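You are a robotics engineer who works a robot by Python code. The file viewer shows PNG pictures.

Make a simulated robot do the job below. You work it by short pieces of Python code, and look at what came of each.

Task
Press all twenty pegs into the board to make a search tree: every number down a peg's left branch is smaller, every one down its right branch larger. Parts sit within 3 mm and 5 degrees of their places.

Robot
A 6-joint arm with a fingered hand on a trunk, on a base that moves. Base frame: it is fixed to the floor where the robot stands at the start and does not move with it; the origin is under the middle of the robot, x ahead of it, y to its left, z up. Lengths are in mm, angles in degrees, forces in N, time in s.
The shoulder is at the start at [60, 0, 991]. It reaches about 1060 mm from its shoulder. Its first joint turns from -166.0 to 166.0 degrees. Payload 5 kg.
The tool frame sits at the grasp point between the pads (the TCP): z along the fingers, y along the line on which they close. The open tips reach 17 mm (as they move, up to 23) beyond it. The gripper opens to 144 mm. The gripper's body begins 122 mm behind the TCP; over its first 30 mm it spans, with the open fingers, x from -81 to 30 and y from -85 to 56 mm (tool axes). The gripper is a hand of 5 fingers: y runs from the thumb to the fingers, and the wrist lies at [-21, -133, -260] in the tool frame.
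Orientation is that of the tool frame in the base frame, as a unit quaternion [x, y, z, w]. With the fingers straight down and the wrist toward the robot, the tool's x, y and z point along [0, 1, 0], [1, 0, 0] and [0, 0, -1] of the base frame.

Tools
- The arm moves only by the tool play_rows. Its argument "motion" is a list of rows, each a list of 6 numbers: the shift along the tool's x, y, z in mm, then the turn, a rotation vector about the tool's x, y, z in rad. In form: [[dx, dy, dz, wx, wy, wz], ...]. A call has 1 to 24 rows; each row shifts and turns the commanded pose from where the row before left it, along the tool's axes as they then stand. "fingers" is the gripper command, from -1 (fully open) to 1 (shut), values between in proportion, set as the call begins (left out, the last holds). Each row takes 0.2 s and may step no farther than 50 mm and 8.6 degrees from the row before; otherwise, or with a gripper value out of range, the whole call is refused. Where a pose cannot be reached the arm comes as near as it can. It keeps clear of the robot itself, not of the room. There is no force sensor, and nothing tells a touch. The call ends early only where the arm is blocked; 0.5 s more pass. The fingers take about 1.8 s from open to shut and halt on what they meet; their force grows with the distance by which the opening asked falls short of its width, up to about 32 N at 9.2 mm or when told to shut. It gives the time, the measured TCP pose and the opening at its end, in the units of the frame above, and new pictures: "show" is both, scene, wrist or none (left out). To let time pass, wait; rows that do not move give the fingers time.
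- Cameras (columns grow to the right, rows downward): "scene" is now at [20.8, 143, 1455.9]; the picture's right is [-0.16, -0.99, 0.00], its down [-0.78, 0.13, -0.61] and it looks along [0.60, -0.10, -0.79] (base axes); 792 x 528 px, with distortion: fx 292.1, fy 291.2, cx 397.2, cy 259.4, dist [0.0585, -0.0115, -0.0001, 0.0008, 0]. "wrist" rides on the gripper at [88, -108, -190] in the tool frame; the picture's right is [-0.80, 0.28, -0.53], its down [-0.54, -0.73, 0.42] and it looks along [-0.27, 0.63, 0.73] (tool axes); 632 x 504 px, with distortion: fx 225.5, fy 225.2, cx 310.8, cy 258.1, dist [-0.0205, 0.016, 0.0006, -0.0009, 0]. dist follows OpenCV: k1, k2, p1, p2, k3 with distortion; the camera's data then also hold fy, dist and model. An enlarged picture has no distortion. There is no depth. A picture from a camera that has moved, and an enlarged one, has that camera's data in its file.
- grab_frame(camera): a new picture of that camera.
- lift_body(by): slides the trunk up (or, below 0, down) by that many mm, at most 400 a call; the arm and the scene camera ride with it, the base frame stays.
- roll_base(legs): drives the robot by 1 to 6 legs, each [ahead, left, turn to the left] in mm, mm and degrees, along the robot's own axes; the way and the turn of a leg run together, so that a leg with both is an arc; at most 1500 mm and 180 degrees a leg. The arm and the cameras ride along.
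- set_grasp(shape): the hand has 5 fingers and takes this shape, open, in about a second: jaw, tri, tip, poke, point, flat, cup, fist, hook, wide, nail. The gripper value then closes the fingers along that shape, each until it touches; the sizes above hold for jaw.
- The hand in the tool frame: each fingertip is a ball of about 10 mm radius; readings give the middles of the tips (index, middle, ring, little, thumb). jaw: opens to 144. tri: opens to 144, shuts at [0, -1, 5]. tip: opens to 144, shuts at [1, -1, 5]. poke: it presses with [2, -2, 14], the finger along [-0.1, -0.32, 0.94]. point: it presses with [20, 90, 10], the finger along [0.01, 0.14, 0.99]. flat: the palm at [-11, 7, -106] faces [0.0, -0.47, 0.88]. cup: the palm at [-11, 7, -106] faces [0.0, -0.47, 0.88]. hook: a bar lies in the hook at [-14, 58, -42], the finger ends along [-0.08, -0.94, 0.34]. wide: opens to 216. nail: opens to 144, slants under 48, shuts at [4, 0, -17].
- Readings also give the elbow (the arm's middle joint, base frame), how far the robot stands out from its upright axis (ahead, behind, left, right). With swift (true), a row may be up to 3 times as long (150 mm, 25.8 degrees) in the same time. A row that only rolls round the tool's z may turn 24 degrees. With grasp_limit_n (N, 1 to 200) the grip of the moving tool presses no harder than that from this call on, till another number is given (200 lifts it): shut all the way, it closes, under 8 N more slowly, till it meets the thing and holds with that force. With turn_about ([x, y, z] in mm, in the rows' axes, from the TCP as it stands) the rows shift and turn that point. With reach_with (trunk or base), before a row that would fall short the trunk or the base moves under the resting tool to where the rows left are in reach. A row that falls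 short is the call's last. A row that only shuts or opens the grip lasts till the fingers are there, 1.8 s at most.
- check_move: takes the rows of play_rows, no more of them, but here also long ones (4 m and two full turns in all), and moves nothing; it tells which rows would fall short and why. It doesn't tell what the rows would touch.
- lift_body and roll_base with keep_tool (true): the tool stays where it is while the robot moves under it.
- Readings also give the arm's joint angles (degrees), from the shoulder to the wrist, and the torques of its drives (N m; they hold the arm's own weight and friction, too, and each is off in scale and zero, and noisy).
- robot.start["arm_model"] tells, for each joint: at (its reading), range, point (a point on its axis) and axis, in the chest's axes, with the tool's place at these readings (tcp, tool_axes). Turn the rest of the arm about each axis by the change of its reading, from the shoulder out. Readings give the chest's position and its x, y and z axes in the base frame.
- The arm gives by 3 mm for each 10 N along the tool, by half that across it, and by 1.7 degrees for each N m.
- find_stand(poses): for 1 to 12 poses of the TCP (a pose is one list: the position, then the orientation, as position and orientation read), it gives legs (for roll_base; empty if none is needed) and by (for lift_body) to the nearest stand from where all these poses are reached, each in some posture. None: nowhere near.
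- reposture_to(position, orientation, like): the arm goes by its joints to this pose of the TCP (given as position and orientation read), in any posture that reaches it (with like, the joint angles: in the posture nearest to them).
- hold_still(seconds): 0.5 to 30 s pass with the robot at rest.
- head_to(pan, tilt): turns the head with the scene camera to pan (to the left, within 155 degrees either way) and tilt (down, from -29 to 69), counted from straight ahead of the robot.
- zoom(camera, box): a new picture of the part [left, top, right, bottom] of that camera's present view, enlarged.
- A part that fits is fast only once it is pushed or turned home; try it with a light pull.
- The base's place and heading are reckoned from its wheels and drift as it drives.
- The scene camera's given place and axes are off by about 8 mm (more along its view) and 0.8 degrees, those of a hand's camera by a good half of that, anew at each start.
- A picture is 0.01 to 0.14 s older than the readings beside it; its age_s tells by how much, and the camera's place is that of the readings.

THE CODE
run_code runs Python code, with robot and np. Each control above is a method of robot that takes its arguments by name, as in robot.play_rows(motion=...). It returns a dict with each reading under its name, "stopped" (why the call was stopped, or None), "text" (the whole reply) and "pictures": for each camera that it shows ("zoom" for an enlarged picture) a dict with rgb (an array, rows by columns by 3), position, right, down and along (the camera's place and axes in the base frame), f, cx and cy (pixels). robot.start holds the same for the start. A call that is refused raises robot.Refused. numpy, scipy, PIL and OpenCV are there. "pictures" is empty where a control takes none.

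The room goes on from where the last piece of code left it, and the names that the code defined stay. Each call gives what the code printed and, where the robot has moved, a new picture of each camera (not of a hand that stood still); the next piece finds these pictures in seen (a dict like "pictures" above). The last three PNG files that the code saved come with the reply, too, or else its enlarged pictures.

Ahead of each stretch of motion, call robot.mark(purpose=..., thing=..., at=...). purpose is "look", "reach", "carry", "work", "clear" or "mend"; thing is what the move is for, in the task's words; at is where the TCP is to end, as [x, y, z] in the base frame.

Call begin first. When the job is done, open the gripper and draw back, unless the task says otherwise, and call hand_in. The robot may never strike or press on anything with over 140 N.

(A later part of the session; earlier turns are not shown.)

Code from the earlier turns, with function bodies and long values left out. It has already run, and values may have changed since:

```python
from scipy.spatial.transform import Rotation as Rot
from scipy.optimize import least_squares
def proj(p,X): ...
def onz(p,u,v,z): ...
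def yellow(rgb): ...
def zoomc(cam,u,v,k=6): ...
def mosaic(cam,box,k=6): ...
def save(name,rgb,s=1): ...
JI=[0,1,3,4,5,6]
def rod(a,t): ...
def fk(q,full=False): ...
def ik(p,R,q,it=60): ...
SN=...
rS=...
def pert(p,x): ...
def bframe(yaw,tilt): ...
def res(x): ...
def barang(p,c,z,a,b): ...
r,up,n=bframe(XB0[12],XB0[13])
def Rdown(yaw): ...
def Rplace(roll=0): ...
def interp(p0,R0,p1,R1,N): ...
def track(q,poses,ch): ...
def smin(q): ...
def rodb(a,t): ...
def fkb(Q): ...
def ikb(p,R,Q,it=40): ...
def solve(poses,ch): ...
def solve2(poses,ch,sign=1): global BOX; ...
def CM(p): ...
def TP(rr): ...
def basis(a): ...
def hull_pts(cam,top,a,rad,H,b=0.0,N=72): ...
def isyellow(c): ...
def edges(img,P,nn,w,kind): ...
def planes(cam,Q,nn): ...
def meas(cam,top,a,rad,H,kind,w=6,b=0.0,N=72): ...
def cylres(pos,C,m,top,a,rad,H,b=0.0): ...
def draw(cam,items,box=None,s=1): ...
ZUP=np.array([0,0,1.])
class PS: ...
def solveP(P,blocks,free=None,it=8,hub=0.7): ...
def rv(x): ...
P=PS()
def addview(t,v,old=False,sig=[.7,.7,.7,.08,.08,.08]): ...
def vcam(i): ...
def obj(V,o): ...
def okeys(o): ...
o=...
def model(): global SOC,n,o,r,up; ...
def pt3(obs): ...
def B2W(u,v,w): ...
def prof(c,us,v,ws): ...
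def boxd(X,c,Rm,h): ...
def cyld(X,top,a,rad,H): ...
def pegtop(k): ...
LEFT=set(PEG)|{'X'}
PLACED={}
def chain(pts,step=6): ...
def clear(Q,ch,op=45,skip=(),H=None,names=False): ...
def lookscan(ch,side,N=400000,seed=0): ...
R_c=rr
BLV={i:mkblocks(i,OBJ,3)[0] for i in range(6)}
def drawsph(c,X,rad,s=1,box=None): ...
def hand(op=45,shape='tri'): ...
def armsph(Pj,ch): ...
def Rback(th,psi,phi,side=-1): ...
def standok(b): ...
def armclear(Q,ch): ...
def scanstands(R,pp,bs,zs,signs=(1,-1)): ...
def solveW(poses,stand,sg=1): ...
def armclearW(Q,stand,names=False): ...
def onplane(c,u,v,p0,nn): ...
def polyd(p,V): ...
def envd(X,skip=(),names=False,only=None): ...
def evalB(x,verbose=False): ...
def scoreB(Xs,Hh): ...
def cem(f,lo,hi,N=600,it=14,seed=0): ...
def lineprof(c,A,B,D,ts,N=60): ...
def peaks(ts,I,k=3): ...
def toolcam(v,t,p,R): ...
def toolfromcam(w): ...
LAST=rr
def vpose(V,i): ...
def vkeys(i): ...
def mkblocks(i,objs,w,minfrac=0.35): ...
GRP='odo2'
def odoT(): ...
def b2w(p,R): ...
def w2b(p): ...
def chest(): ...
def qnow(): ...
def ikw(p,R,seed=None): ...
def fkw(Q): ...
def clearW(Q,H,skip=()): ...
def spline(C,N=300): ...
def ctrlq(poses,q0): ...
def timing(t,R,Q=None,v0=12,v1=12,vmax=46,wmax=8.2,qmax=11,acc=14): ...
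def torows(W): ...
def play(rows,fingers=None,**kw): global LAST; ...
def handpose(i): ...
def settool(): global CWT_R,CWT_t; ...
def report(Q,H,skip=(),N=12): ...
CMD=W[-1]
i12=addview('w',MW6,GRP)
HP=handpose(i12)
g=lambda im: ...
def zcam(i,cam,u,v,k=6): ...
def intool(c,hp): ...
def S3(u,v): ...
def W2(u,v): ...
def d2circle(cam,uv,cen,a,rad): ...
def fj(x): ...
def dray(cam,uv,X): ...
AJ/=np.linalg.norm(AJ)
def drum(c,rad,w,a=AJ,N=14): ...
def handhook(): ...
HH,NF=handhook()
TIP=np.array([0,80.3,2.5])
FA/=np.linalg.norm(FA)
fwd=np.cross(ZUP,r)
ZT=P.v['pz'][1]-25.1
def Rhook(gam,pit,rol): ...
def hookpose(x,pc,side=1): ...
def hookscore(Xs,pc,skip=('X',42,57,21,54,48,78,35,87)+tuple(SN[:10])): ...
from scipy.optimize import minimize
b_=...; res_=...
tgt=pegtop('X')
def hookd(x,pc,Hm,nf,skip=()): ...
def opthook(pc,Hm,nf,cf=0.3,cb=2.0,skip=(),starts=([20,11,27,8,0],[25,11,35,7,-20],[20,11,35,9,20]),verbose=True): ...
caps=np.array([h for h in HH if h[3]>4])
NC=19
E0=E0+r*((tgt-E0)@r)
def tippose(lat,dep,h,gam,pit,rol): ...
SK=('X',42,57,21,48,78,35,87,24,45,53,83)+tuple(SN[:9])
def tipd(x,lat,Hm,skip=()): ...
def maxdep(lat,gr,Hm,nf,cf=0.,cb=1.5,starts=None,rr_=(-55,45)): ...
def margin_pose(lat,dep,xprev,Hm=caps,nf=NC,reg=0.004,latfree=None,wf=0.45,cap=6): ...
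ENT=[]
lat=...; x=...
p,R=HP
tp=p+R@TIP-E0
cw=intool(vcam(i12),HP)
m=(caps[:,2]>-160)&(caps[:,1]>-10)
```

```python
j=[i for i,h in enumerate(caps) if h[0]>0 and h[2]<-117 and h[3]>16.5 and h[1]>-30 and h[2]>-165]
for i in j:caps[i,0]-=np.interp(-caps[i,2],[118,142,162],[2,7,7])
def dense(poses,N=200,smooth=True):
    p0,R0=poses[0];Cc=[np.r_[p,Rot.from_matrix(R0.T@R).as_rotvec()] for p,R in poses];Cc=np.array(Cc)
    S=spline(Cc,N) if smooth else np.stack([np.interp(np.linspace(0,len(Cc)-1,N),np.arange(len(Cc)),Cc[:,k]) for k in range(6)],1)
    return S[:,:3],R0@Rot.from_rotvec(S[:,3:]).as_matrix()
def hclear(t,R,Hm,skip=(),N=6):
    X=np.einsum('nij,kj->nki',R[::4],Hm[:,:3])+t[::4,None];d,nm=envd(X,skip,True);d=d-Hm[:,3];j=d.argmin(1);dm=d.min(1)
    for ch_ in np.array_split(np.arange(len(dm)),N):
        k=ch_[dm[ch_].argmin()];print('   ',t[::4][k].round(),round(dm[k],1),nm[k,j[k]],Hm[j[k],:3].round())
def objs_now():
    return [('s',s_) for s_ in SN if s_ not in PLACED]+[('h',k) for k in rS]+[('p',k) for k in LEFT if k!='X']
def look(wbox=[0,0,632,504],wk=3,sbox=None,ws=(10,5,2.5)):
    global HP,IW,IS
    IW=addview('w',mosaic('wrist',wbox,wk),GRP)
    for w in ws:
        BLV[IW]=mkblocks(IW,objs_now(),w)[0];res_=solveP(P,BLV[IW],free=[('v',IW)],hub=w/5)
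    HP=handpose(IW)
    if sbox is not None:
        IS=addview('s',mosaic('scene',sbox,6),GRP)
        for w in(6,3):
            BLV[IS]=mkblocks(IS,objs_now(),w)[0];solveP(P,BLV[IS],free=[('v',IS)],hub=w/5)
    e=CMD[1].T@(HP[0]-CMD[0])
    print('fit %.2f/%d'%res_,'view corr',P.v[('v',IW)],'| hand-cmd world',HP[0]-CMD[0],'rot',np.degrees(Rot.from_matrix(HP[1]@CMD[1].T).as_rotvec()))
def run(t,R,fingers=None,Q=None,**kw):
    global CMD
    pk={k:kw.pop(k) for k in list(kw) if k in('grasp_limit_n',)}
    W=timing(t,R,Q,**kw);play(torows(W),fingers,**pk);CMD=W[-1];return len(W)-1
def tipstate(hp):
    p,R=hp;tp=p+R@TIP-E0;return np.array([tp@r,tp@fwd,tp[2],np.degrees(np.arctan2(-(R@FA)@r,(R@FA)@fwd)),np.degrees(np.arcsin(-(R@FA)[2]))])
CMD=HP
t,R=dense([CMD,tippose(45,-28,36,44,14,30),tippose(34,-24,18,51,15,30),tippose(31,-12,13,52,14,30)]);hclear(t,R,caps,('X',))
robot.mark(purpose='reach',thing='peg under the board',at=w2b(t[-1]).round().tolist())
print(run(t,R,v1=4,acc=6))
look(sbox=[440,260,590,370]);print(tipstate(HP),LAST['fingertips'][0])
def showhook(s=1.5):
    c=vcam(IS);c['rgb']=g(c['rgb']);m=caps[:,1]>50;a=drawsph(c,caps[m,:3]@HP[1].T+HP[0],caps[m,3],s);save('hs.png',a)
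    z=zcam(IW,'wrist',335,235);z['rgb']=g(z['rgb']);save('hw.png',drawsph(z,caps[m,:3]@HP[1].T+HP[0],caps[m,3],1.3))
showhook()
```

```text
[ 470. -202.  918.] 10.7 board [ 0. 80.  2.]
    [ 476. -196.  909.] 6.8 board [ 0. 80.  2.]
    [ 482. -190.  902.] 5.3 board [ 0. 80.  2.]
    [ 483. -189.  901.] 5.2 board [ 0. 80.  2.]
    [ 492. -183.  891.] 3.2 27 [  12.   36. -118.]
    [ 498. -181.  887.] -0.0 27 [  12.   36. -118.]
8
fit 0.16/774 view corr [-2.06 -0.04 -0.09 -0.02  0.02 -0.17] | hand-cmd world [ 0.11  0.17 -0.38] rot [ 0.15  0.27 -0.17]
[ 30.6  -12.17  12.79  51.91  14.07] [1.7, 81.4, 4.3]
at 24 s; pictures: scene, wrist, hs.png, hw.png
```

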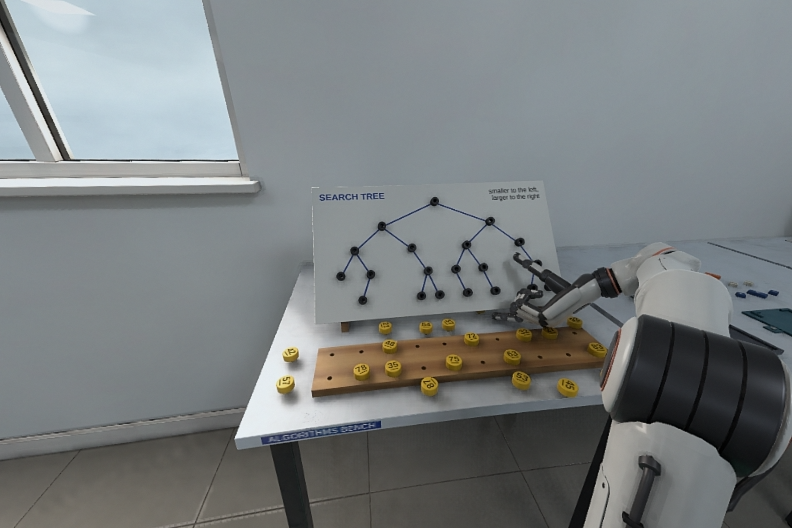

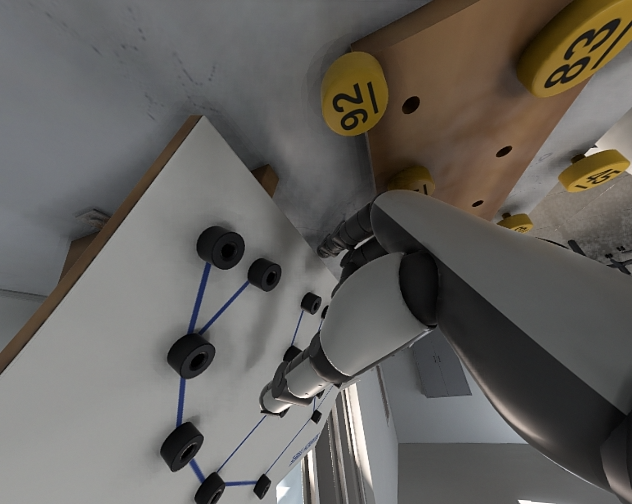

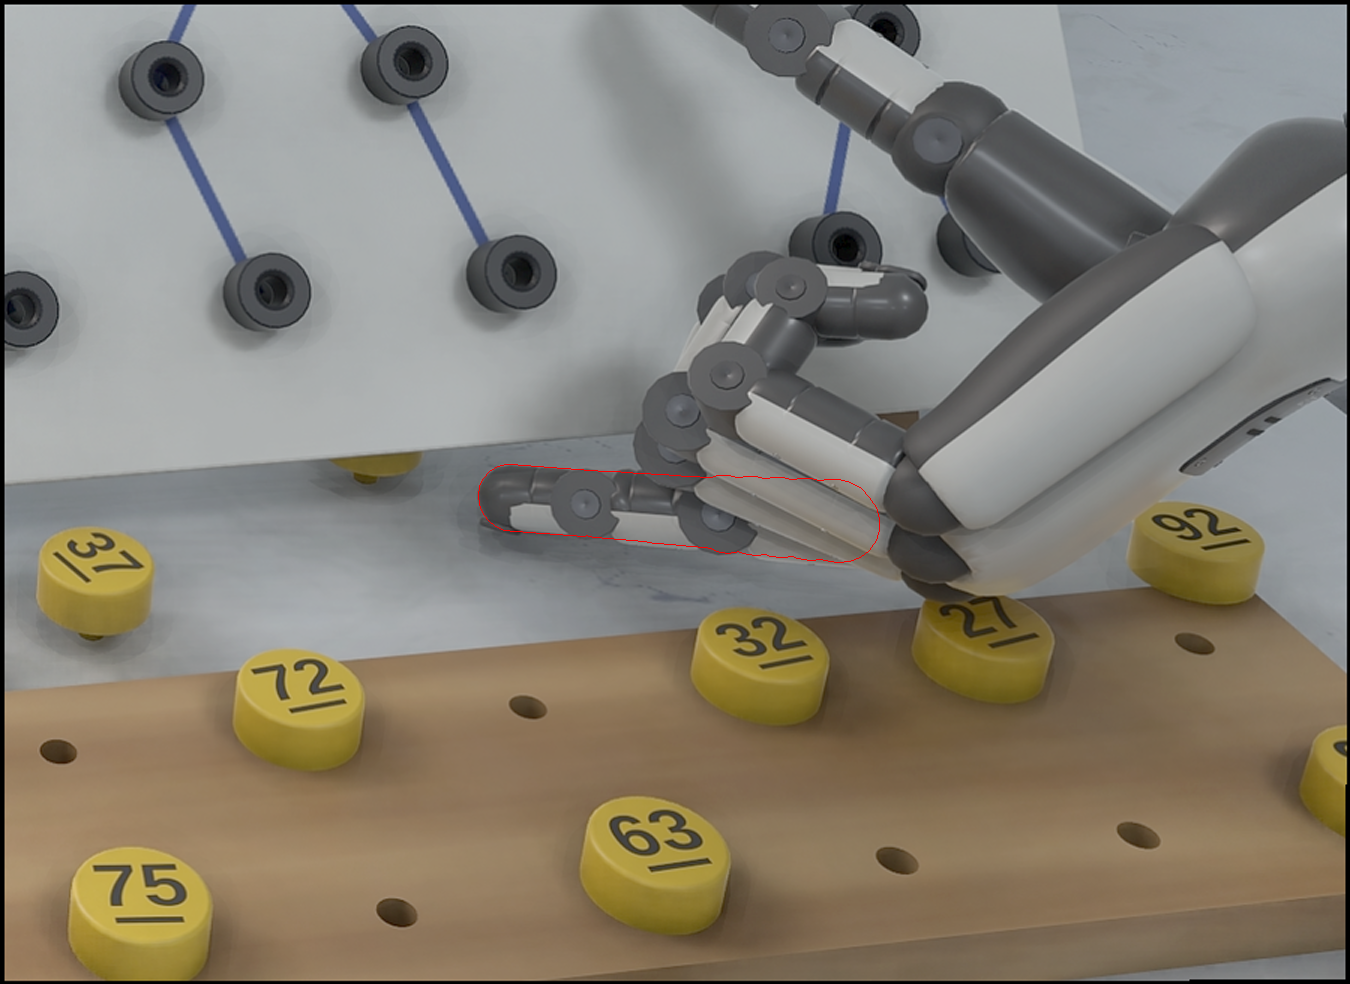

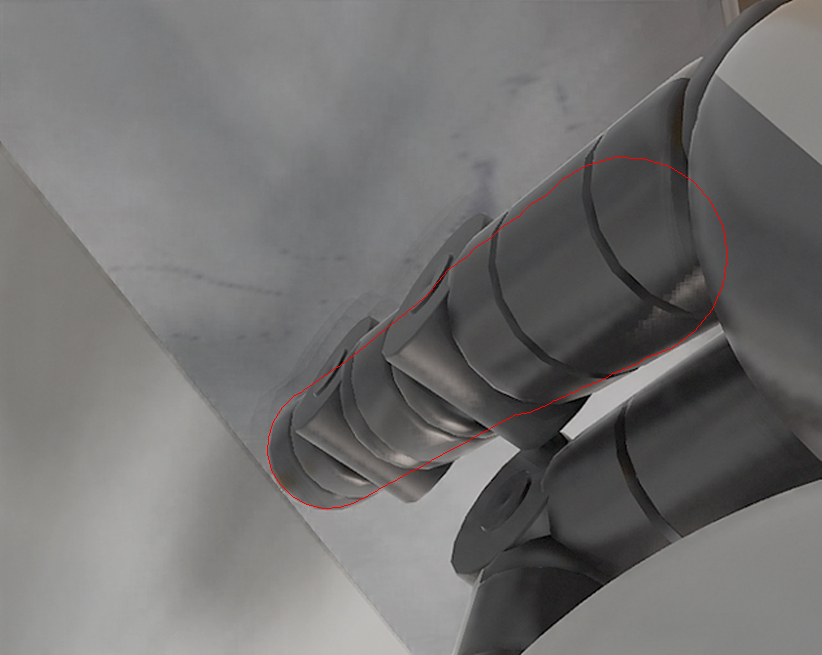

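```python
x=np.array([10.3,42.3,7.3,28]);ENT=[];lat=28
for dep in(27,24,20,15,9,2,-5):
    y=margin_pose(lat,dep,x,latfree=(28,60),reg=0.008);x=y[:4];lat=y[5];ENT.append((lat,dep,*x));print(dep,y)
print('sweep')
def sweep_sim(depf,x0,lat0=28,lat1=-40,pc0=(0,22.1),reg=0.006,step=4,show=True):
    x=np.array(x0,float);pc=np.array(pc0,float);out=[];prev=np.array([lat0,depf(lat0)])
    for lat in np.arange(lat0-step,lat1,-step):
        y=margin_pose(lat,depf(lat),x,reg=reg,cap=1.5);x=y[:4];cur=np.array([lat,depf(lat)]);gm=np.radians(x[1]);fd=np.array([-np.sin(gm),np.cos(gm)])
        for f in np.linspace(0,1,20):
            tp=prev*(1-f)+cur*f;s_=min(0,(pc-tp)@fd);c=tp+fd*s_;v=pc-c;L=np.linalg.norm(v)
            if L<25.7:pc=c+v/L*25.7
        prev=cur;out.append((lat,depf(lat),*x))
        if show:print(lat,round(depf(lat),1),y[:5].round(1),'peg',pc.round(1),'normal',round(np.degrees(np.arctan2(-v[1],-v[0]))))
    return out
SW=sweep_sim(lambda l:np.interp(-l,[-28,0,20,40],[27,27,22,10]),ENT[0][2:])
```

```text
27 [10.19 42.8   7.22 30.07  0.65 28.  ]
24 [10.41 43.86  7.23 35.45  1.14 28.  ]
20 [10.55 45.29  7.97 35.74  1.44 28.  ]
15 [10.69 46.77  9.35 36.1   1.76 28.  ]
9 [11.14 49.3  10.69 36.11  2.74 28.  ]
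2 [12.01 52.66 11.83 35.95  4.69 29.09]
-5 [13.8  54.43 13.55 36.    6.   29.46]
sweep
24 27.0 [10.2 43.6  7.1 27.5  0.7] peg [-1.2 21.9] normal 12
20 27.0 [10.3 44.2  6.9 25.6  0.8] peg [-5. 21.] normal 13
16 27.0 [10.3 44.7  6.9 24.   0.8] peg [-8.7 20. ] normal 16
12 27.0 [10.2 44.8  6.9 24.2  0.8] peg [-12.4  18.9] normal 18
8 27.0 [10.3 44.6  6.9 24.4  0.8] peg [-15.9  17.6] normal 21
4 27.0 [10.3 44.3  6.8 24.6  0.9] peg [-19.3  16.2] normal 25
0 27.0 [10.3 44.1  6.7 24.6  0.9] peg [-22.5  14.6] normal 29
-4 26.0 [10.4 45.6  6.6 25.2  1.1] peg [-25.9  12.6] normal 31
-8 25.0 [10.5 47.   6.4 25.7  1.3] peg [-29.2  10.5] normal 34
-12 24.0 [10.6 48.4  6.3 26.1  1.5] peg [-32.3   8.2] normal 38
-16 23.0 [10.6 49.5  6.4 26.3  1.5] peg [-35.1   5.8] normal 42
-20 22.0 [10.6 50.5  6.5 26.5  1.5] peg [-37.7   3.3] normal 47
-24 19.6 [10.6 52.1  7.  26.8  1.5] peg [-40.6   0. ] normal 50
-28 17.2 [10.6 53.3  7.6 27.1  1.5] peg [-43.4  -3.4] normal 53
-32 14.8 [10.6 54.2  8.4 27.4  1.5] peg [-45.9  -6.9] normal 54
-36 12.4 [10.9 54.8  9.1 27.6  1.5] peg [-48.3 -10.4] normal 55
at 24 s; pictures: none, as the robot has not moved
```

```python
CMD=HP
t,R=dense([CMD,tippose(29.5,-5,12.6,52,13,29),tippose(29,2,11.6,51,11.6,29),tippose(28.5,9,11,49,10.4,29),tippose(28,17,10.7,46,8.8,29)]);hclear(t,R,caps,('X',),4)
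robot.mark(purpose='reach',thing='peg under the board',at=w2b(t[-1]).round().tolist())
print(run(t,R,v0=5,v1=4,acc=4,vmax=46))
look(sbox=[440,260,590,370]);print(tipstate(HP),tipstate(CMD),LAST['fingertips'][0],LAST['joint torques'])
showhook(1.2)
```

```text
[ 500. -180.  887.] -0.5 27 [  12.   36. -118.]
    [ 505. -180.  886.] -0.1 27 [  12.   36. -118.]
    [ 513. -183.  885.] -0.9 27 [ -12.   38. -118.]
    [ 515. -184.  884.] -1.4 27 [ -12.   38. -118.]
7
fit 0.18/584 view corr [-1.29 -1.42  1.16  0.03  0.07 -0.02] | hand-cmd world [ 0.3  -0.92  0.14] rot [-0.16 -0.02  0.  ]
[29.08 17.41 10.74 45.98  8.89] [28.  17.  10.7 46.   8.8] [-0.3, 81.4, 4.0] [-0.28, -28.37, -0.62, -15.33, 3.12, 2.07, 0.1]
at 32 s; pictures: scene, wrist, hs.png, hw.png
```

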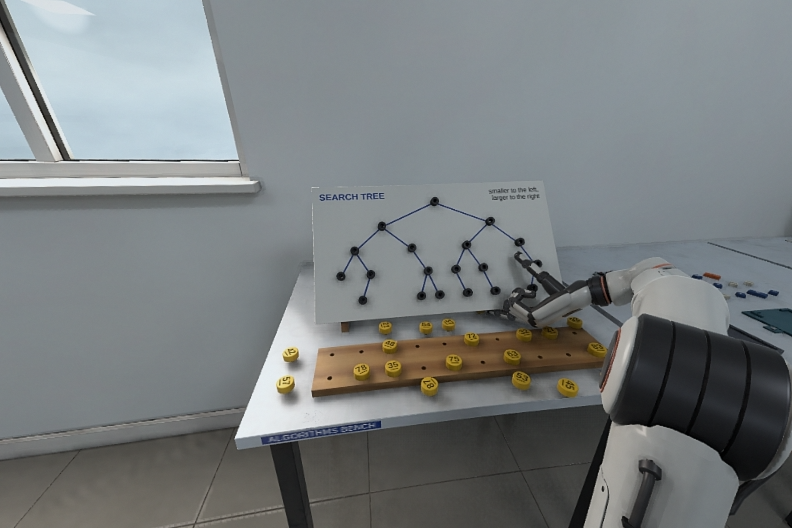

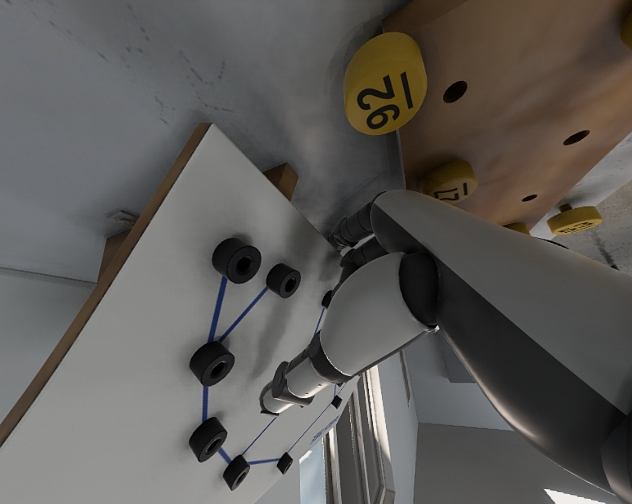

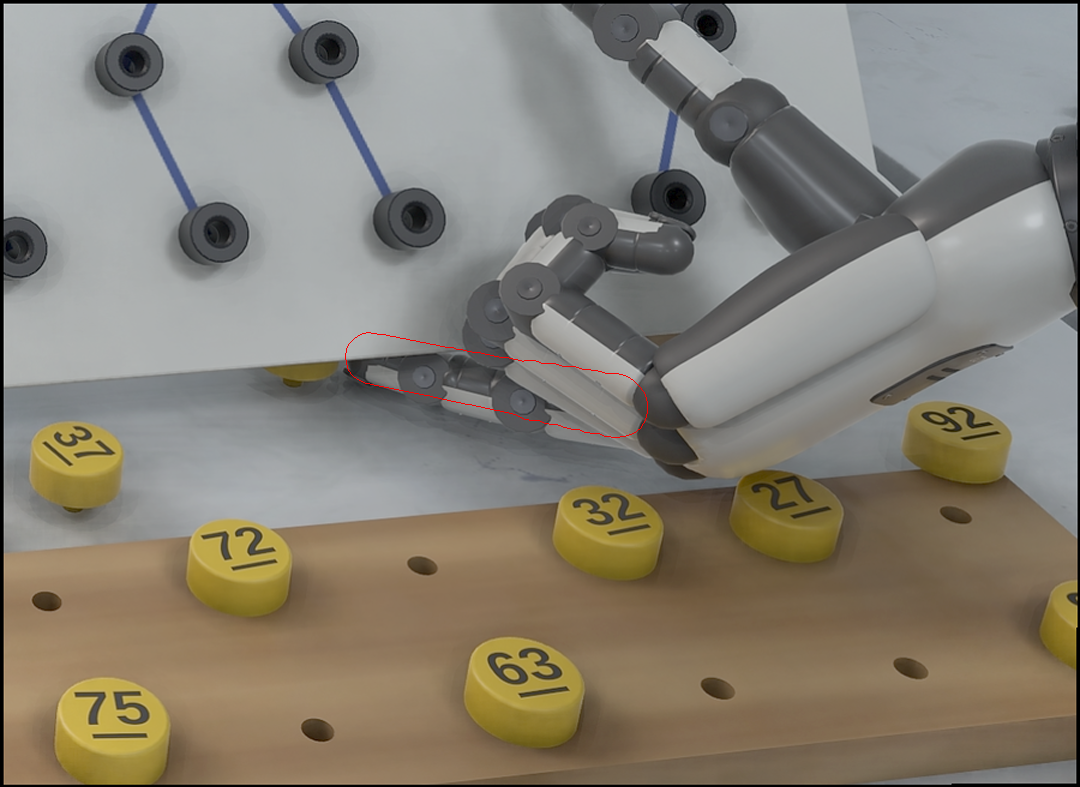

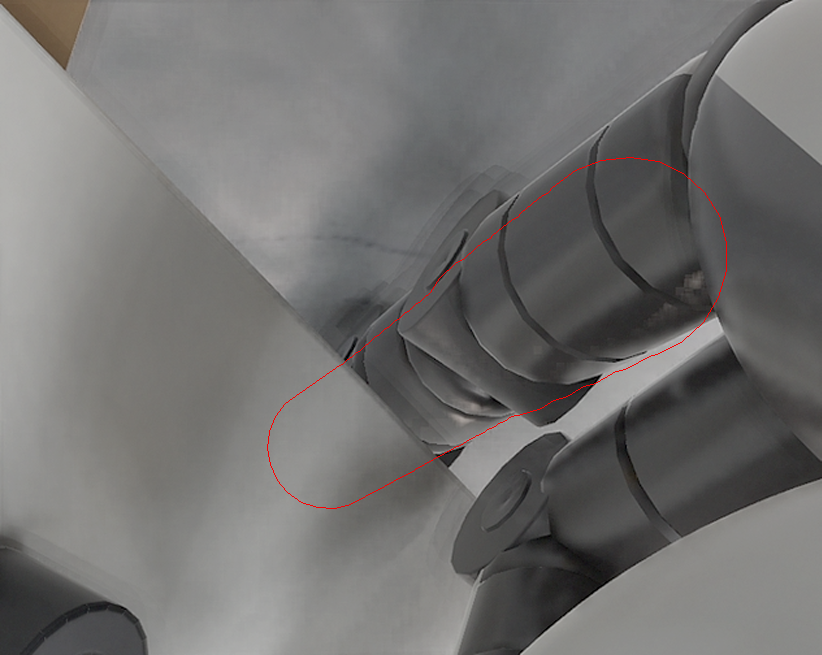

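```python
def slot(X):
    d=X-E0;return np.array([d@r,d@fwd,d[2]])
cS=vcam(IS);zW=zcam(IW,'wrist',335,235);a_=HP[1]@AJ
def joint(sc,wc,w,x0):
    s=least_squares(lambda x:np.r_[proj(cS,x-a_*(w/2+.4))[0]-sc,(proj(zW,x+a_*w/2)[0]-wc)*0.5],HP[1]@np.array(x0)+HP[0]);return HP[1].T@(s.x-HP[0]),slot(s.x),s.fun
print('PIP',joint(np.array([522,400])/1.2,np.array([450,260])/1.3,22,[6,61,-53]))
print('DIP',joint(np.array([423,377])/1.2,np.array([347,354])/1.3,20,[2,73,-19]))
def findX(w0=6):
    for w in(w0,4,2.5):
        b_=mkblocks(IS,[('p','X')],w,0.05)[0]
        if not b_:print('not found');return
        res_=solveP(P,b_,free=['X'],hub=w/5)
    print('X',res_,slot(pegtop('X')),P.sd['X'])
findX()
def showX(s=4):
    c=vcam(IS);c['rgb']=g(c['rgb']);top=pegtop('X');uv=proj(c,top)[0].astype(int)
    bx=[max(uv[0]-110,0),max(uv[1]-40,0)];bx+=[bx[0]+320,bx[1]+160]
    save('X.png',draw(c,[(hull_pts(c,top,ZUP,15.9,14.2,1,40)[0],(255,0,0)),(hull_pts(c,top-[0,0,14],ZUP,3.5,11,0,16)[0],(0,255,0))],bx,s))
showX()
```

```text
PIP (array([  6.22,  64.26, -54.62]), array([ 70.27, -25.33,  16.75]), array([ 0.21,  0.61, -0.25,  0.45]))
DIP (array([  1.92,  75.34, -20.55]), array([44.62, -0.38, 12.08]), array([ 0.28,  1.05, -0.45,  0.84]))
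X (np.float64(0.06649135283757354), 18) [ 0.1  21.98 25.1 ] [0.21 0.29]
at 34 s; pictures: X.png
```

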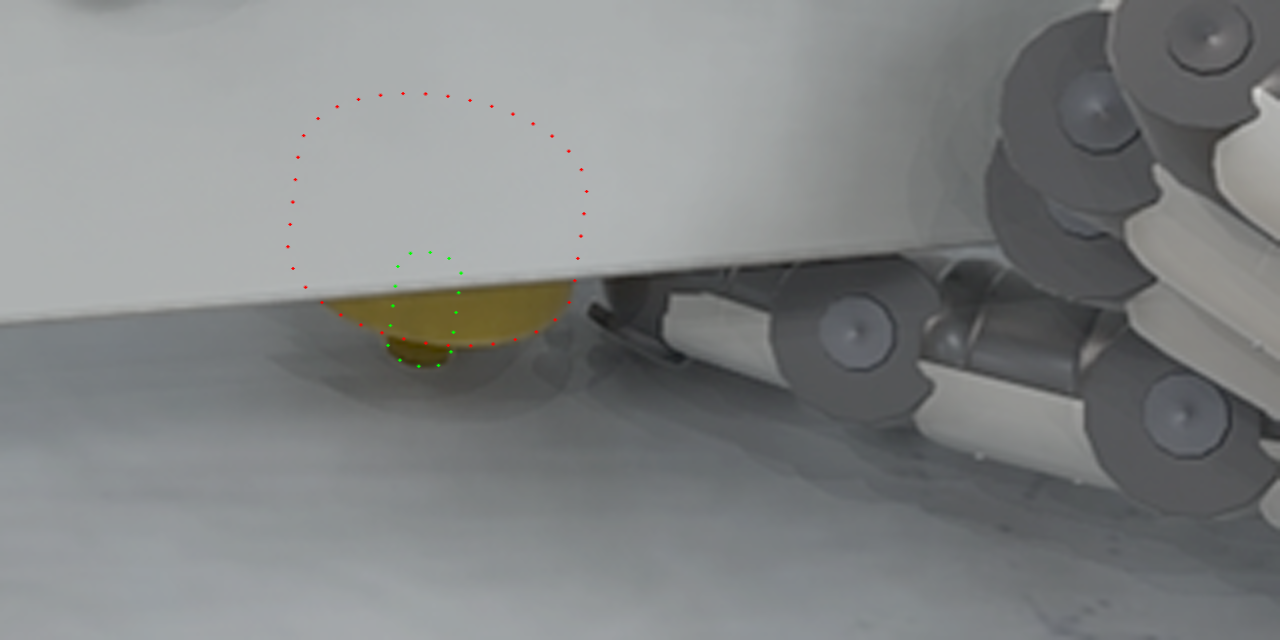

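```python
t,R=dense([CMD,tippose(28,22,10.9,44,7.8,29),tippose(27.5,27.5,10.8,42,7,28),tippose(26,28.2,10.8,42,6.9,27),tippose(20,28.2,10.8,42.6,6.8,26),tippose(10,28.2,10.8,43,6.8,25)]);hclear(t,R,caps,('X',),4)
robot.mark(purpose='work',thing='peg under the board',at=w2b(t[-1]).round().tolist())
print(run(t,R,v0=4,v1=4,acc=1,vmax=46))
look(sbox=[440,260,590,370]);print(tipstate(HP),tipstate(CMD),LAST['fingertips'][0],LAST['joint torques'])
P.v['X']+=(-r*14-fwd*4)[:2];findX(14);showX()
```

```text
[ 518. -185.  884.] -0.8 27 [ -12.   38. -118.]
    [ 524. -185.  884.] -0.7 27 [  10.   22. -130.]
    [ 524. -184.  884.] -0.7 27 [  10.   22. -130.]
    [ 524. -180.  885.] -0.7 27 [  10.   22. -130.]
10
fit 0.18/530 view corr [ 0.51 -0.57  0.01  0.1  -0.04 -0.1 ] | hand-cmd world [ 0.4  -0.82  0.65] rot [ 0.08 -0.01 -0.01]
[10.68 28.68 11.49 43.    6.74] [10.  28.2 10.8 43.   6.8] [-0.3, 81.4, 4.0] [-0.88, -26.95, -0.63, -16.15, 3.04, 1.88, 0.1]
X (np.float64(0.4452629499696446), 8) [-23.48  16.08  25.1 ] [0.55 0.36]
at 41 s; pictures: scene, wrist, X.png
```

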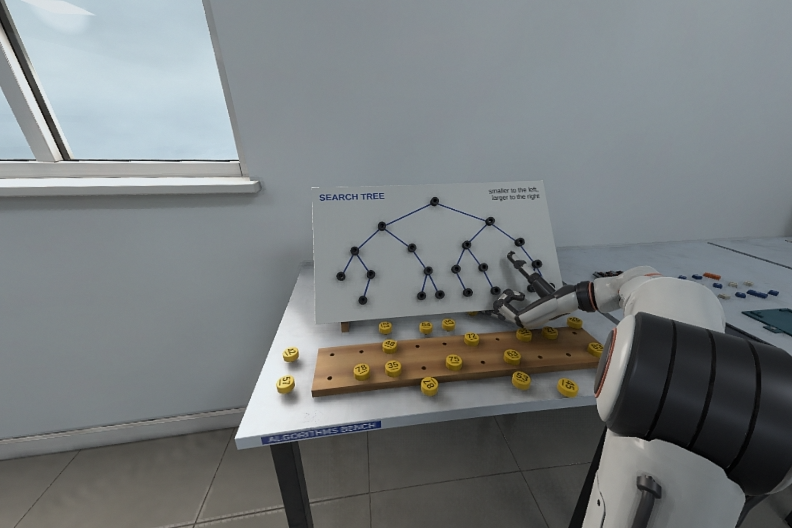

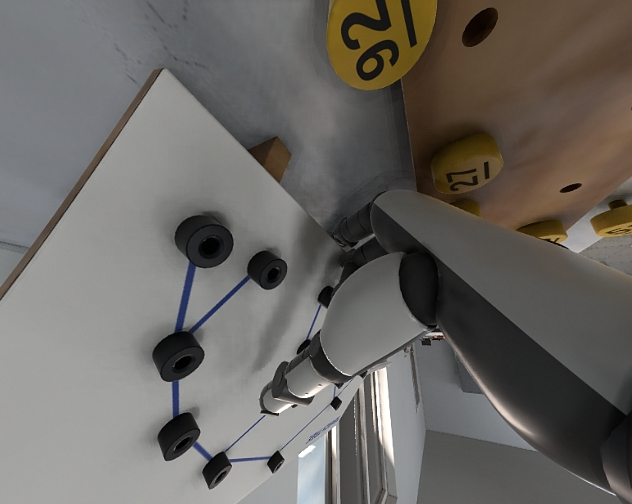

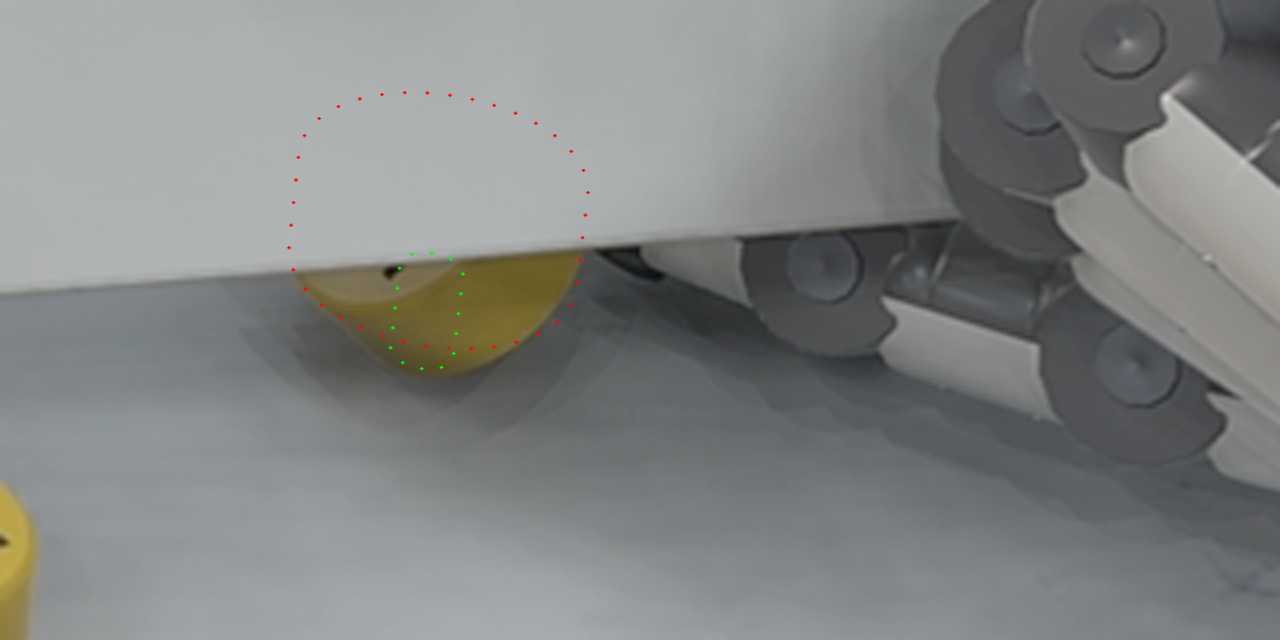

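```python
def tipped(x,al=None):
    """x: lat,dep of head's mid, heading of axis (deg from fwd to left), tilt"""
    hd=np.radians(x[2]);tl=np.radians(x[3]);a=(fwd*np.cos(hd)-r*np.sin(hd))*np.sin(tl)+ZUP*np.cos(tl)
    h=max(15*np.sin(tl)+6.1*np.cos(tl)+1,18*np.cos(tl)+3.0*np.sin(tl))
    c=E0+r*x[0]+fwd*x[1]+ZUP*h;return c+a*7.1,a
cS=vcam(IS);x=np.array([-24,18,105,41.])
pts=np.array([(295,272),(330,308),(370,345),(400,366),(437,374),(475,363),(520,337),(560,297),(580,260)])
rim=np.array([(305,283),(335,300),(370,303),(410,295),(445,277),(463,260)])
uv=proj(cS,pegtop('X'))[0].astype(int);bx=np.array([uv[0]-110,uv[1]-40]);tocs=lambda q:(q+.5)/4-.5+bx
def f(x):
    top,a=tipped(x);Pp,nn=hull_pts(cS,top,a,15.9,14.2,1,200);out=[]
    for q in tocs(pts):
        j=np.linalg.norm(Pp-q,axis=1).argmin();out.append((q-Pp[j])@nn[j])
    return np.array(out+[d2circle(cS,q,top-a*0.3,a,15.5) for q in tocs(rim)])
s=least_squares(f,x,diff_step=1e-3);print(s.x,s.fun);XT=s.x;top,a=tipped(XT);print('top',slot(top),'stem tip',slot(top-a*25))
c=dict(cS);c['rgb']=g(c['rgb'])
save('X.png',draw(c,[(hull_pts(c,top,a,15.9,14.2,1,40)[0],(255,0,0)),(hull_pts(c,top-a*14,a,3.5,11,0,16)[0],(0,255,0))],[bx[0],bx[1],bx[0]+250,bx[1]+130],5))
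```

```text
[-21.95  18.98  92.41  43.36] [ 0.25 -0.36 -0.36 -0.02  0.82  0.08 -0.16 -0.05 -0.28  0.26 -0.28 -0.43  0.09  0.4  -0.1 ]
top [-26.82  18.78  20.9 ] stem tip [-9.67 19.5   2.72]
at 41 s; pictures: X.png
```

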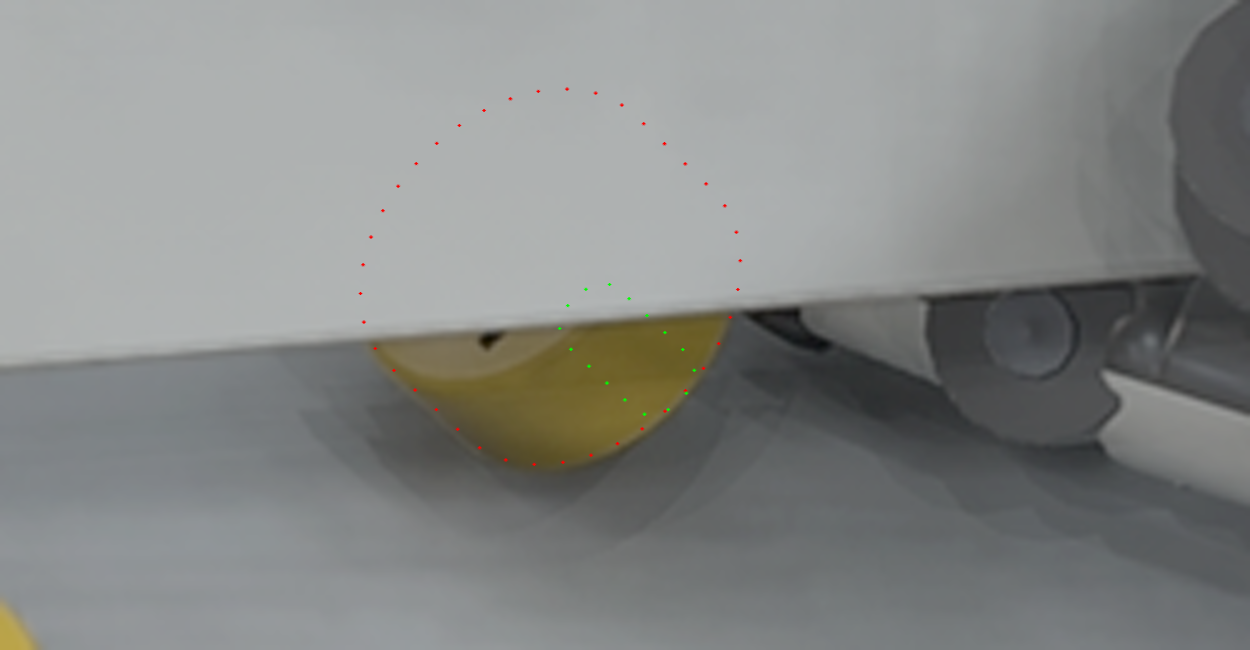

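```python
def handtip(op):
    h=op/2+10;tp=np.array([0.5,h,5.]);mc=np.array([12,41,-108.])
    S=chain([(*tp,10),(*(tp*.81+mc*.19),10),(*(tp*.5+mc*.5+[0,4,0]),11.5),(*mc,12.5)],4)
    tt=np.array([0,-h,3.5]);cm=np.array([8,-40,-115.])
    S+=chain([(*tt,10),(*(tt*.8+cm*.2+[0,-3,0]),12),(*(tt*.52+cm*.48+[0,-5,0]),15),(*cm,22)],4)
    S+=[h_ for h_ in caps[NC:] if h_[0]<-5 and h_[2]>-117 and h_[1]>-20 or h_[2]<=-117]
    return np.array(S)
Ht=handtip(38);RT=np.array([r,fwd,ZUP]).T
def evalB(x,G):
    br,bf,hd,z,th,psi,phi=x[:7]
    b=(o+r*br+fwd*bf)[:2];R=Rback(th,psi,phi,1);return (b,z,hd),G-R[:,2]*4.2,R
def scoreB(Xs,Hh,G):
    ps=[];info=[]
    for x in Xs:
        (b,z,hd),p,R=evalB(x,G);Rz=rod(ZUP,np.radians(hd));c=np.array([b[0],b[1],z]);ps.append((Rz.T@(p-c),Rz.T@R));info.append((Rz,c,p,R))
    pp=np.array([a for a,_ in ps]);RR=np.array([a for _,a in ps]);Q=np.tile([80,45,40,-75,75,-35.],(len(Xs),1));Q[:,0]=-np.degrees(np.arctan2(pp[:,1],pp[:,0]-60))-12
    Q,e,s=ikb(pp,RR,Q,25);_,_,Pj,_=fkb(Q)
    Pw=np.einsum('nij,nkj->nki',np.array([i[0] for i in info]),Pj)+np.array([i[1] for i in info])[:,None]
    Xa,Ra=armsph(Pw,0);da=envd(Xa,only='back')-Ra
    Xh=np.einsum('nij,kj->nki',np.array([i[3] for i in info]),Hh[:,:3])+np.array([i[2] for i in info])[:,None];dh=envd(Xh,only='back')-Hh[:,3]
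    far=Hh[:,2]<-25
    return Q,e,s,da.min(1),dh[:,far].min(1),dh[:,~far].min(1),dh,da
lo=np.array([-900,-110,-40,595,12,-40,-10]);hi=np.array([-615,-70,30,1000,40,20,10])
for lat,dep in[(-15,35),(-15,48),(-70,48),(40,48)]:
    G=E0+r*lat+fwd*dep+ZUP*16.5
    def f(Xs):
        Q,e,s,da,d1,d2,_,_=scoreB(Xs,Ht,G);return np.minimum(np.minimum(da/2.5,d1),d2+8)-e-np.maximum(0,30-s)
    x=cem(f,lo,hi,N=300,it=14);Q,e,s,da,d1,d2,dh,dA=scoreB([x],Ht,G);print(lat,dep,x.round(1),Q.round(),s.round(),da,dA.argmin(),d1,d2)
```

```text
-15 35 [-776.3  -70.1   -7.1  944.5   21.6   -0.5   -9.6] [[ 77.  68.  39. -92.  66.  -6.]] [47.] [4.93] 8 [2.25] [1.17]
-15 48 [-716.3  -70.    -2.   923.6   22.2  -12.6  -10. ] [[ 80.  67.  37. -94.  83. -10.]] [44.] [13.49] 8 [5.38] [0.98]
-70 48 [-798.6  -70.    -3.   921.3   23.6   -7.8   -9.3] [[ 80.  68.  35. -91.  77. -10.]] [40.] [23.3] 10 [9.34] [1.32]
40 48 [-725.2  -70.4   -5.9  974.    25.6   -2.5   -1.5] [[ 78.  75.  31. -94.  70.   2.]] [34.] [4.28] 7 [1.7] [4.9]
at 41 s; pictures: none, as the robot has not moved
```

```python
for lat,dep in[(-70,35),(-100,35),(-100,48),(-140,35),(-140,48)]:
    G=E0+r*lat+fwd*dep+ZUP*16.5
    def f(Xs):
        Q,e,s,da,d1,d2,_,_=scoreB(Xs,Ht,G);return np.minimum(np.minimum(da/2.5,d1),d2+8)-e-np.maximum(0,30-s)
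    x=cem(f,lo,hi,N=300,it=14);Q,e,s,da,d1,d2,dh,dA=scoreB([x],Ht,G);print(lat,dep,x.round(1),Q.round(),s.round(),da,dA.argmin(),d1,d2)
sc=pert(robot.grab_frame(camera='scene')['pictures']['scene'],P.v['ms']);pos,Cc=b2w(sc['position'],CM(sc));sc['position']=pos;sc['right'],sc['down'],sc['along']=Cc.T
_,_,Pj=fkw(qnow());Xa,Ra=armsph(Pj,0);a=drawsph(sc,Xa[0][6:],Ra[6:],2,[480,200,792,480])
sc=pert(R_c['pictures']['scene'],P.v['ms']);t_,R_,Pj,A_=fkb(np.array(R_c['joint angles'])[JI][None]);Xa,Ra=armsph(Pj@rod(ZUP,-0.0083).T*0+Pj,np.array([-146.8,102.6+2,756.8]));b=drawsph(sc,Xa[0][7:],Ra[7:],2,[380,80,792,360])
save('ov.png',np.hstack([a,b]))
```

```text
-70 35 [-793.4  -71.7    5.   873.1   21.9   -1.   -10. ] [[ 89.  57.  49. -91.  68.  -8.]] [60.] [10.55] 11 [4.35] [0.97]
-100 35 [-841.   -70.    -3.5  917.6   22.3    1.2  -10. ] [[ 81.  59.  51. -92.  63.  -2.]] [63.] [14.35] 10 [5.36] [0.98]
-100 48 [-812.6  -72.5   12.5  897.6   24.2   -4.9   -8.5] [[ 95.  62.  42. -90.  73.  -8.]] [52.] [24.54] 12 [9.75] [1.72]
-140 35 [-884.6  -70.   -15.3  930.9   22.5    3.9   -9.9] [[ 70.  56.  59. -95.  58.   4.]] [70.] [14.91] 14 [5.95] [1.03]
-140 48 [-870.   -70.   -10.5  893.5   25.     1.8   -7.4] [[ 73.  53.  58. -92.  62.   3.]] [71.] [26.08] 14 [10.57] [2.23]
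at 43 s; pictures: ov.png
```

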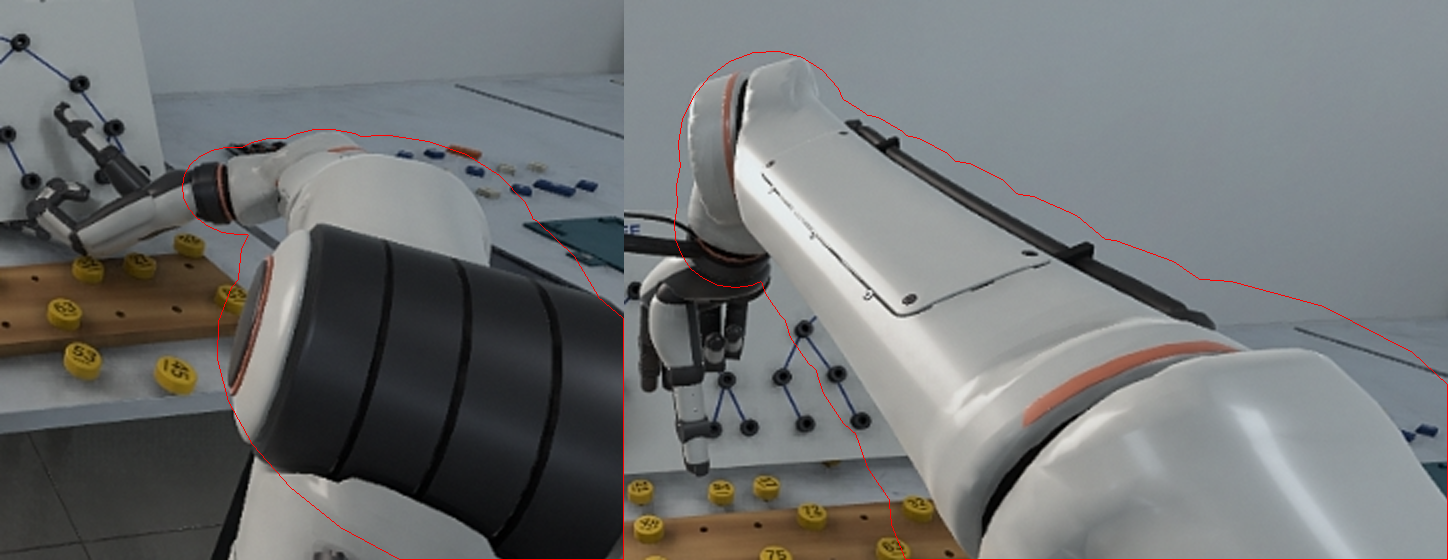

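```python
def fitX(x0,pts=None,w=6):
    x=np.array(x0,float);c=vcam(IS)
    for w_ in(w,4,3):
        top,a=tipped([*x[:3],43]);m,Q=meas(c,top,a,15.9,14.2,'yellow',w_,1,90)
        if len(m)<6:print('few',len(m));return x
        pos,Cc=vpose(P.v,IS)
        s=least_squares(lambda y:np.r_[cylres(pos,Cc,m,*tipped([*y,43]),15.9,14.2,1)*2.3,(y[2]-x0[2])/100],x[:3],loss='cauchy',f_scale=.5);x=s.x
    print('X',x,len(m),np.median(np.abs(s.fun)));return x
def showT(x,s=4):
    c=vcam(IS);c['rgb']=g(c['rgb']);top,a=tipped([*x[:3],43]);uv=proj(c,top)[0].astype(int);bx=[max(uv[0]-110,0),max(uv[1]-40,0)]
    save('X.png',draw(c,[(hull_pts(c,top,a,15.9,14.2,1,40)[0],(255,0,0)),(hull_pts(c,top-a*14,a,3.5,11,0,16)[0],(0,255,0))],[bx[0],bx[1],bx[0]+300,bx[1]+160],s))
IS=addview('s',mosaic('scene',[440,260,590,370],6),GRP)
for w in(6,3):
    BLV[IS]=mkblocks(IS,objs_now(),w)[0];solveP(P,BLV[IS],free=[('v',IS)],hub=w/5)
XT=fitX(XT[:3]);showT(XT,2)
x=np.array([10.8,43,6.8,25]);PL=[]
for lat,dep in[(14,22),(18,12),(16,0),(6,-11),(-12,-14),(-28,-14),(-32,-8),(-32,0),(-31,8),(-28,16),(-24,23)]:
    y=margin_pose(lat,dep,x,reg=0.01,cap=3);x=y[:4].copy();PL.append((lat,dep,*x));print(lat,dep,y[:5].round(1))
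```

```text
X [-22.25  18.28  92.18] 35 0.1742770943693257
14 22 [10.6 47.3  6.7 28.9  1.6]
18 12 [11.  50.   9.1 32.   2.5]
16 0 [13.4 52.8 12.6 32.1  3. ]
6 -11 [17.1 53.  13.5 32.1  3. ]
-12 -14 [17.1 53.  13.5 32.1  3. ]
-28 -14 [17.1 53.  13.5 32.1  3. ]
-32 -8 [17.1 53.  13.5 32.1  3. ]
-32 0 [13.3 53.  13.4 32.1  3. ]
-31 8 [11.3 55.9  9.4 33.8  3. ]
-28 16 [11.3 55.4  5.4 29.9  3. ]
-24 23 [10.5 50.1  6.6 27.5  1.3]
at 46 s; pictures: X.png
```

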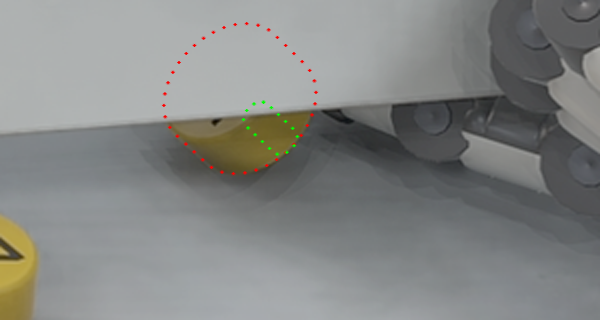

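```python
ps=[CMD]+[tippose(*a) for a in[(14,22,11,46,7.2,27),(18,12,11.5,49,9.5,29),(16,0,13,52,12.6,30),(6,-13,14,53,14,30),(-12,-15,14,53,14,30),(-29,-15,13.5,53,14,30),(-32,-9,13,53,13.5,30),(-32,0,12.5,53,12.5,30),(-31,9,11.8,53,10,30)]]
t,R=dense(ps);hclear(t,R,caps,('X',),5)
robot.mark(purpose='mend',thing='tipped peg under the board',at=w2b(t[-1]).round().tolist())
print(run(t[:150],R[:150],v0=5,v1=5,acc=6),run(t[149:],R[149:],v0=5,v1=4,acc=1))
look(sbox=[430,260,580,370]);print(tipstate(HP),tipstate(CMD),LAST['fingertips'][0])
showT([-22,30,70])
```

```text
[ 524. -166.  885.] -0.2 board [  4.  67. -34.]
    [ 505. -161.  887.] 0.2 27 [  12.   36. -118.]
    [ 502. -157.  888.] 0.4 27 [  12.   36. -118.]
    [ 503. -120.  887.] 1.0 32 [  12.   36. -118.]
    [ 519. -123.  885.] 1.0 board [  1.  75. -12.]
10 6
fit 0.19/413 view corr [-0.61  0.01 -0.53  0.02  0.06 -0.07] | hand-cmd world [-0.46  0.4   1.13] rot [-0.16  0.2   0.29]
[-31.06   8.12  12.88  53.29  10.25] [-31.    9.   11.8  53.   10. ] [-0.3, 81.4, 4.0]
at 55 s; pictures: scene, wrist, X.png
```

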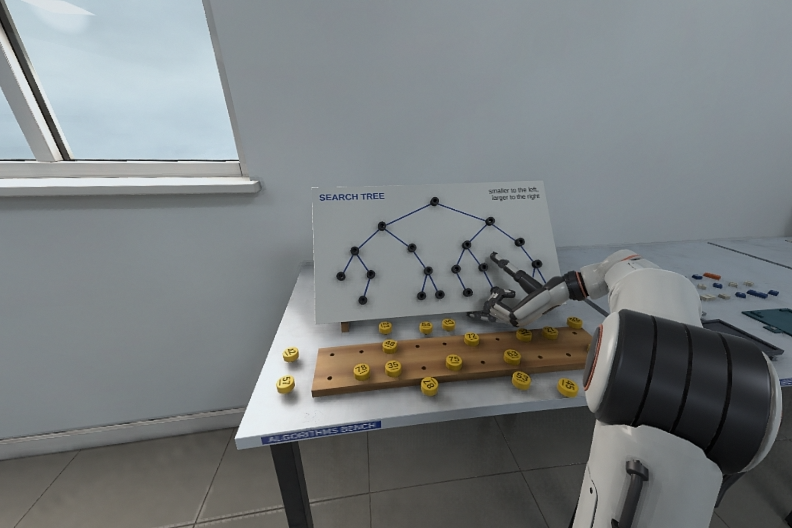

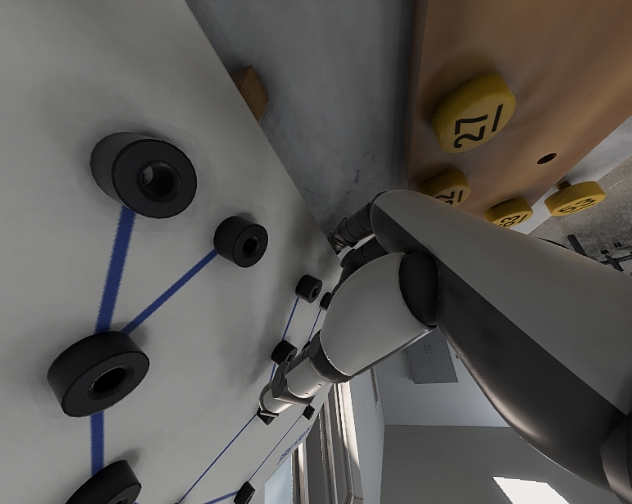

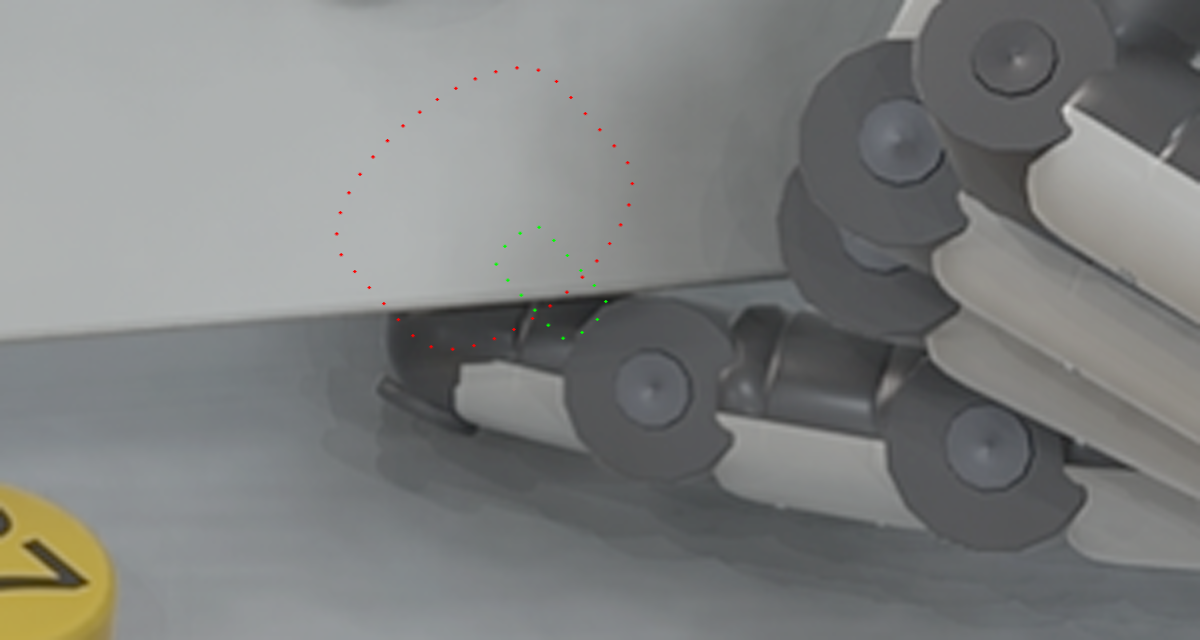

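```python
ps=[CMD]+[tippose(*a) for a in[(-26,5,11.8,53,11,30),(-10,3,11.8,52,11.8,30),(3,3,11.8,51,11.8,30)]]
t,R=dense(ps);hclear(t,R,caps,('X',),3)
robot.mark(purpose='mend',thing='tipped peg under the board',at=w2b(t[-1]).round().tolist())
print(run(t,R,v0=6,v1=5,acc=6))
look(sbox=[430,260,580,370]);print(tipstate(HP),tipstate(CMD),LAST['fingertips'][0])
showT([-16,33,50])
```

```text
[ 521. -124.  885.] 0.6 board [  2.  74. -15.]
    [ 517. -131.  885.] 1.2 32 [ -12.   38. -118.]
    [ 515. -143.  885.] 1.8 board [ 1. 76. -8.]
4
fit 0.18/565 view corr [ 0.38 -0.32  1.07  0.    0.03 -0.17] | hand-cmd world [-0.57  0.41  1.26] rot [ 0.07 -0.2   0.33]
[ 2.63  2.46 13.05 51.31 11.61] [ 3.   3.  11.8 51.  11.8] [-0.3, 81.4, 4.0]
at 61 s; pictures: scene, wrist, X.png
```

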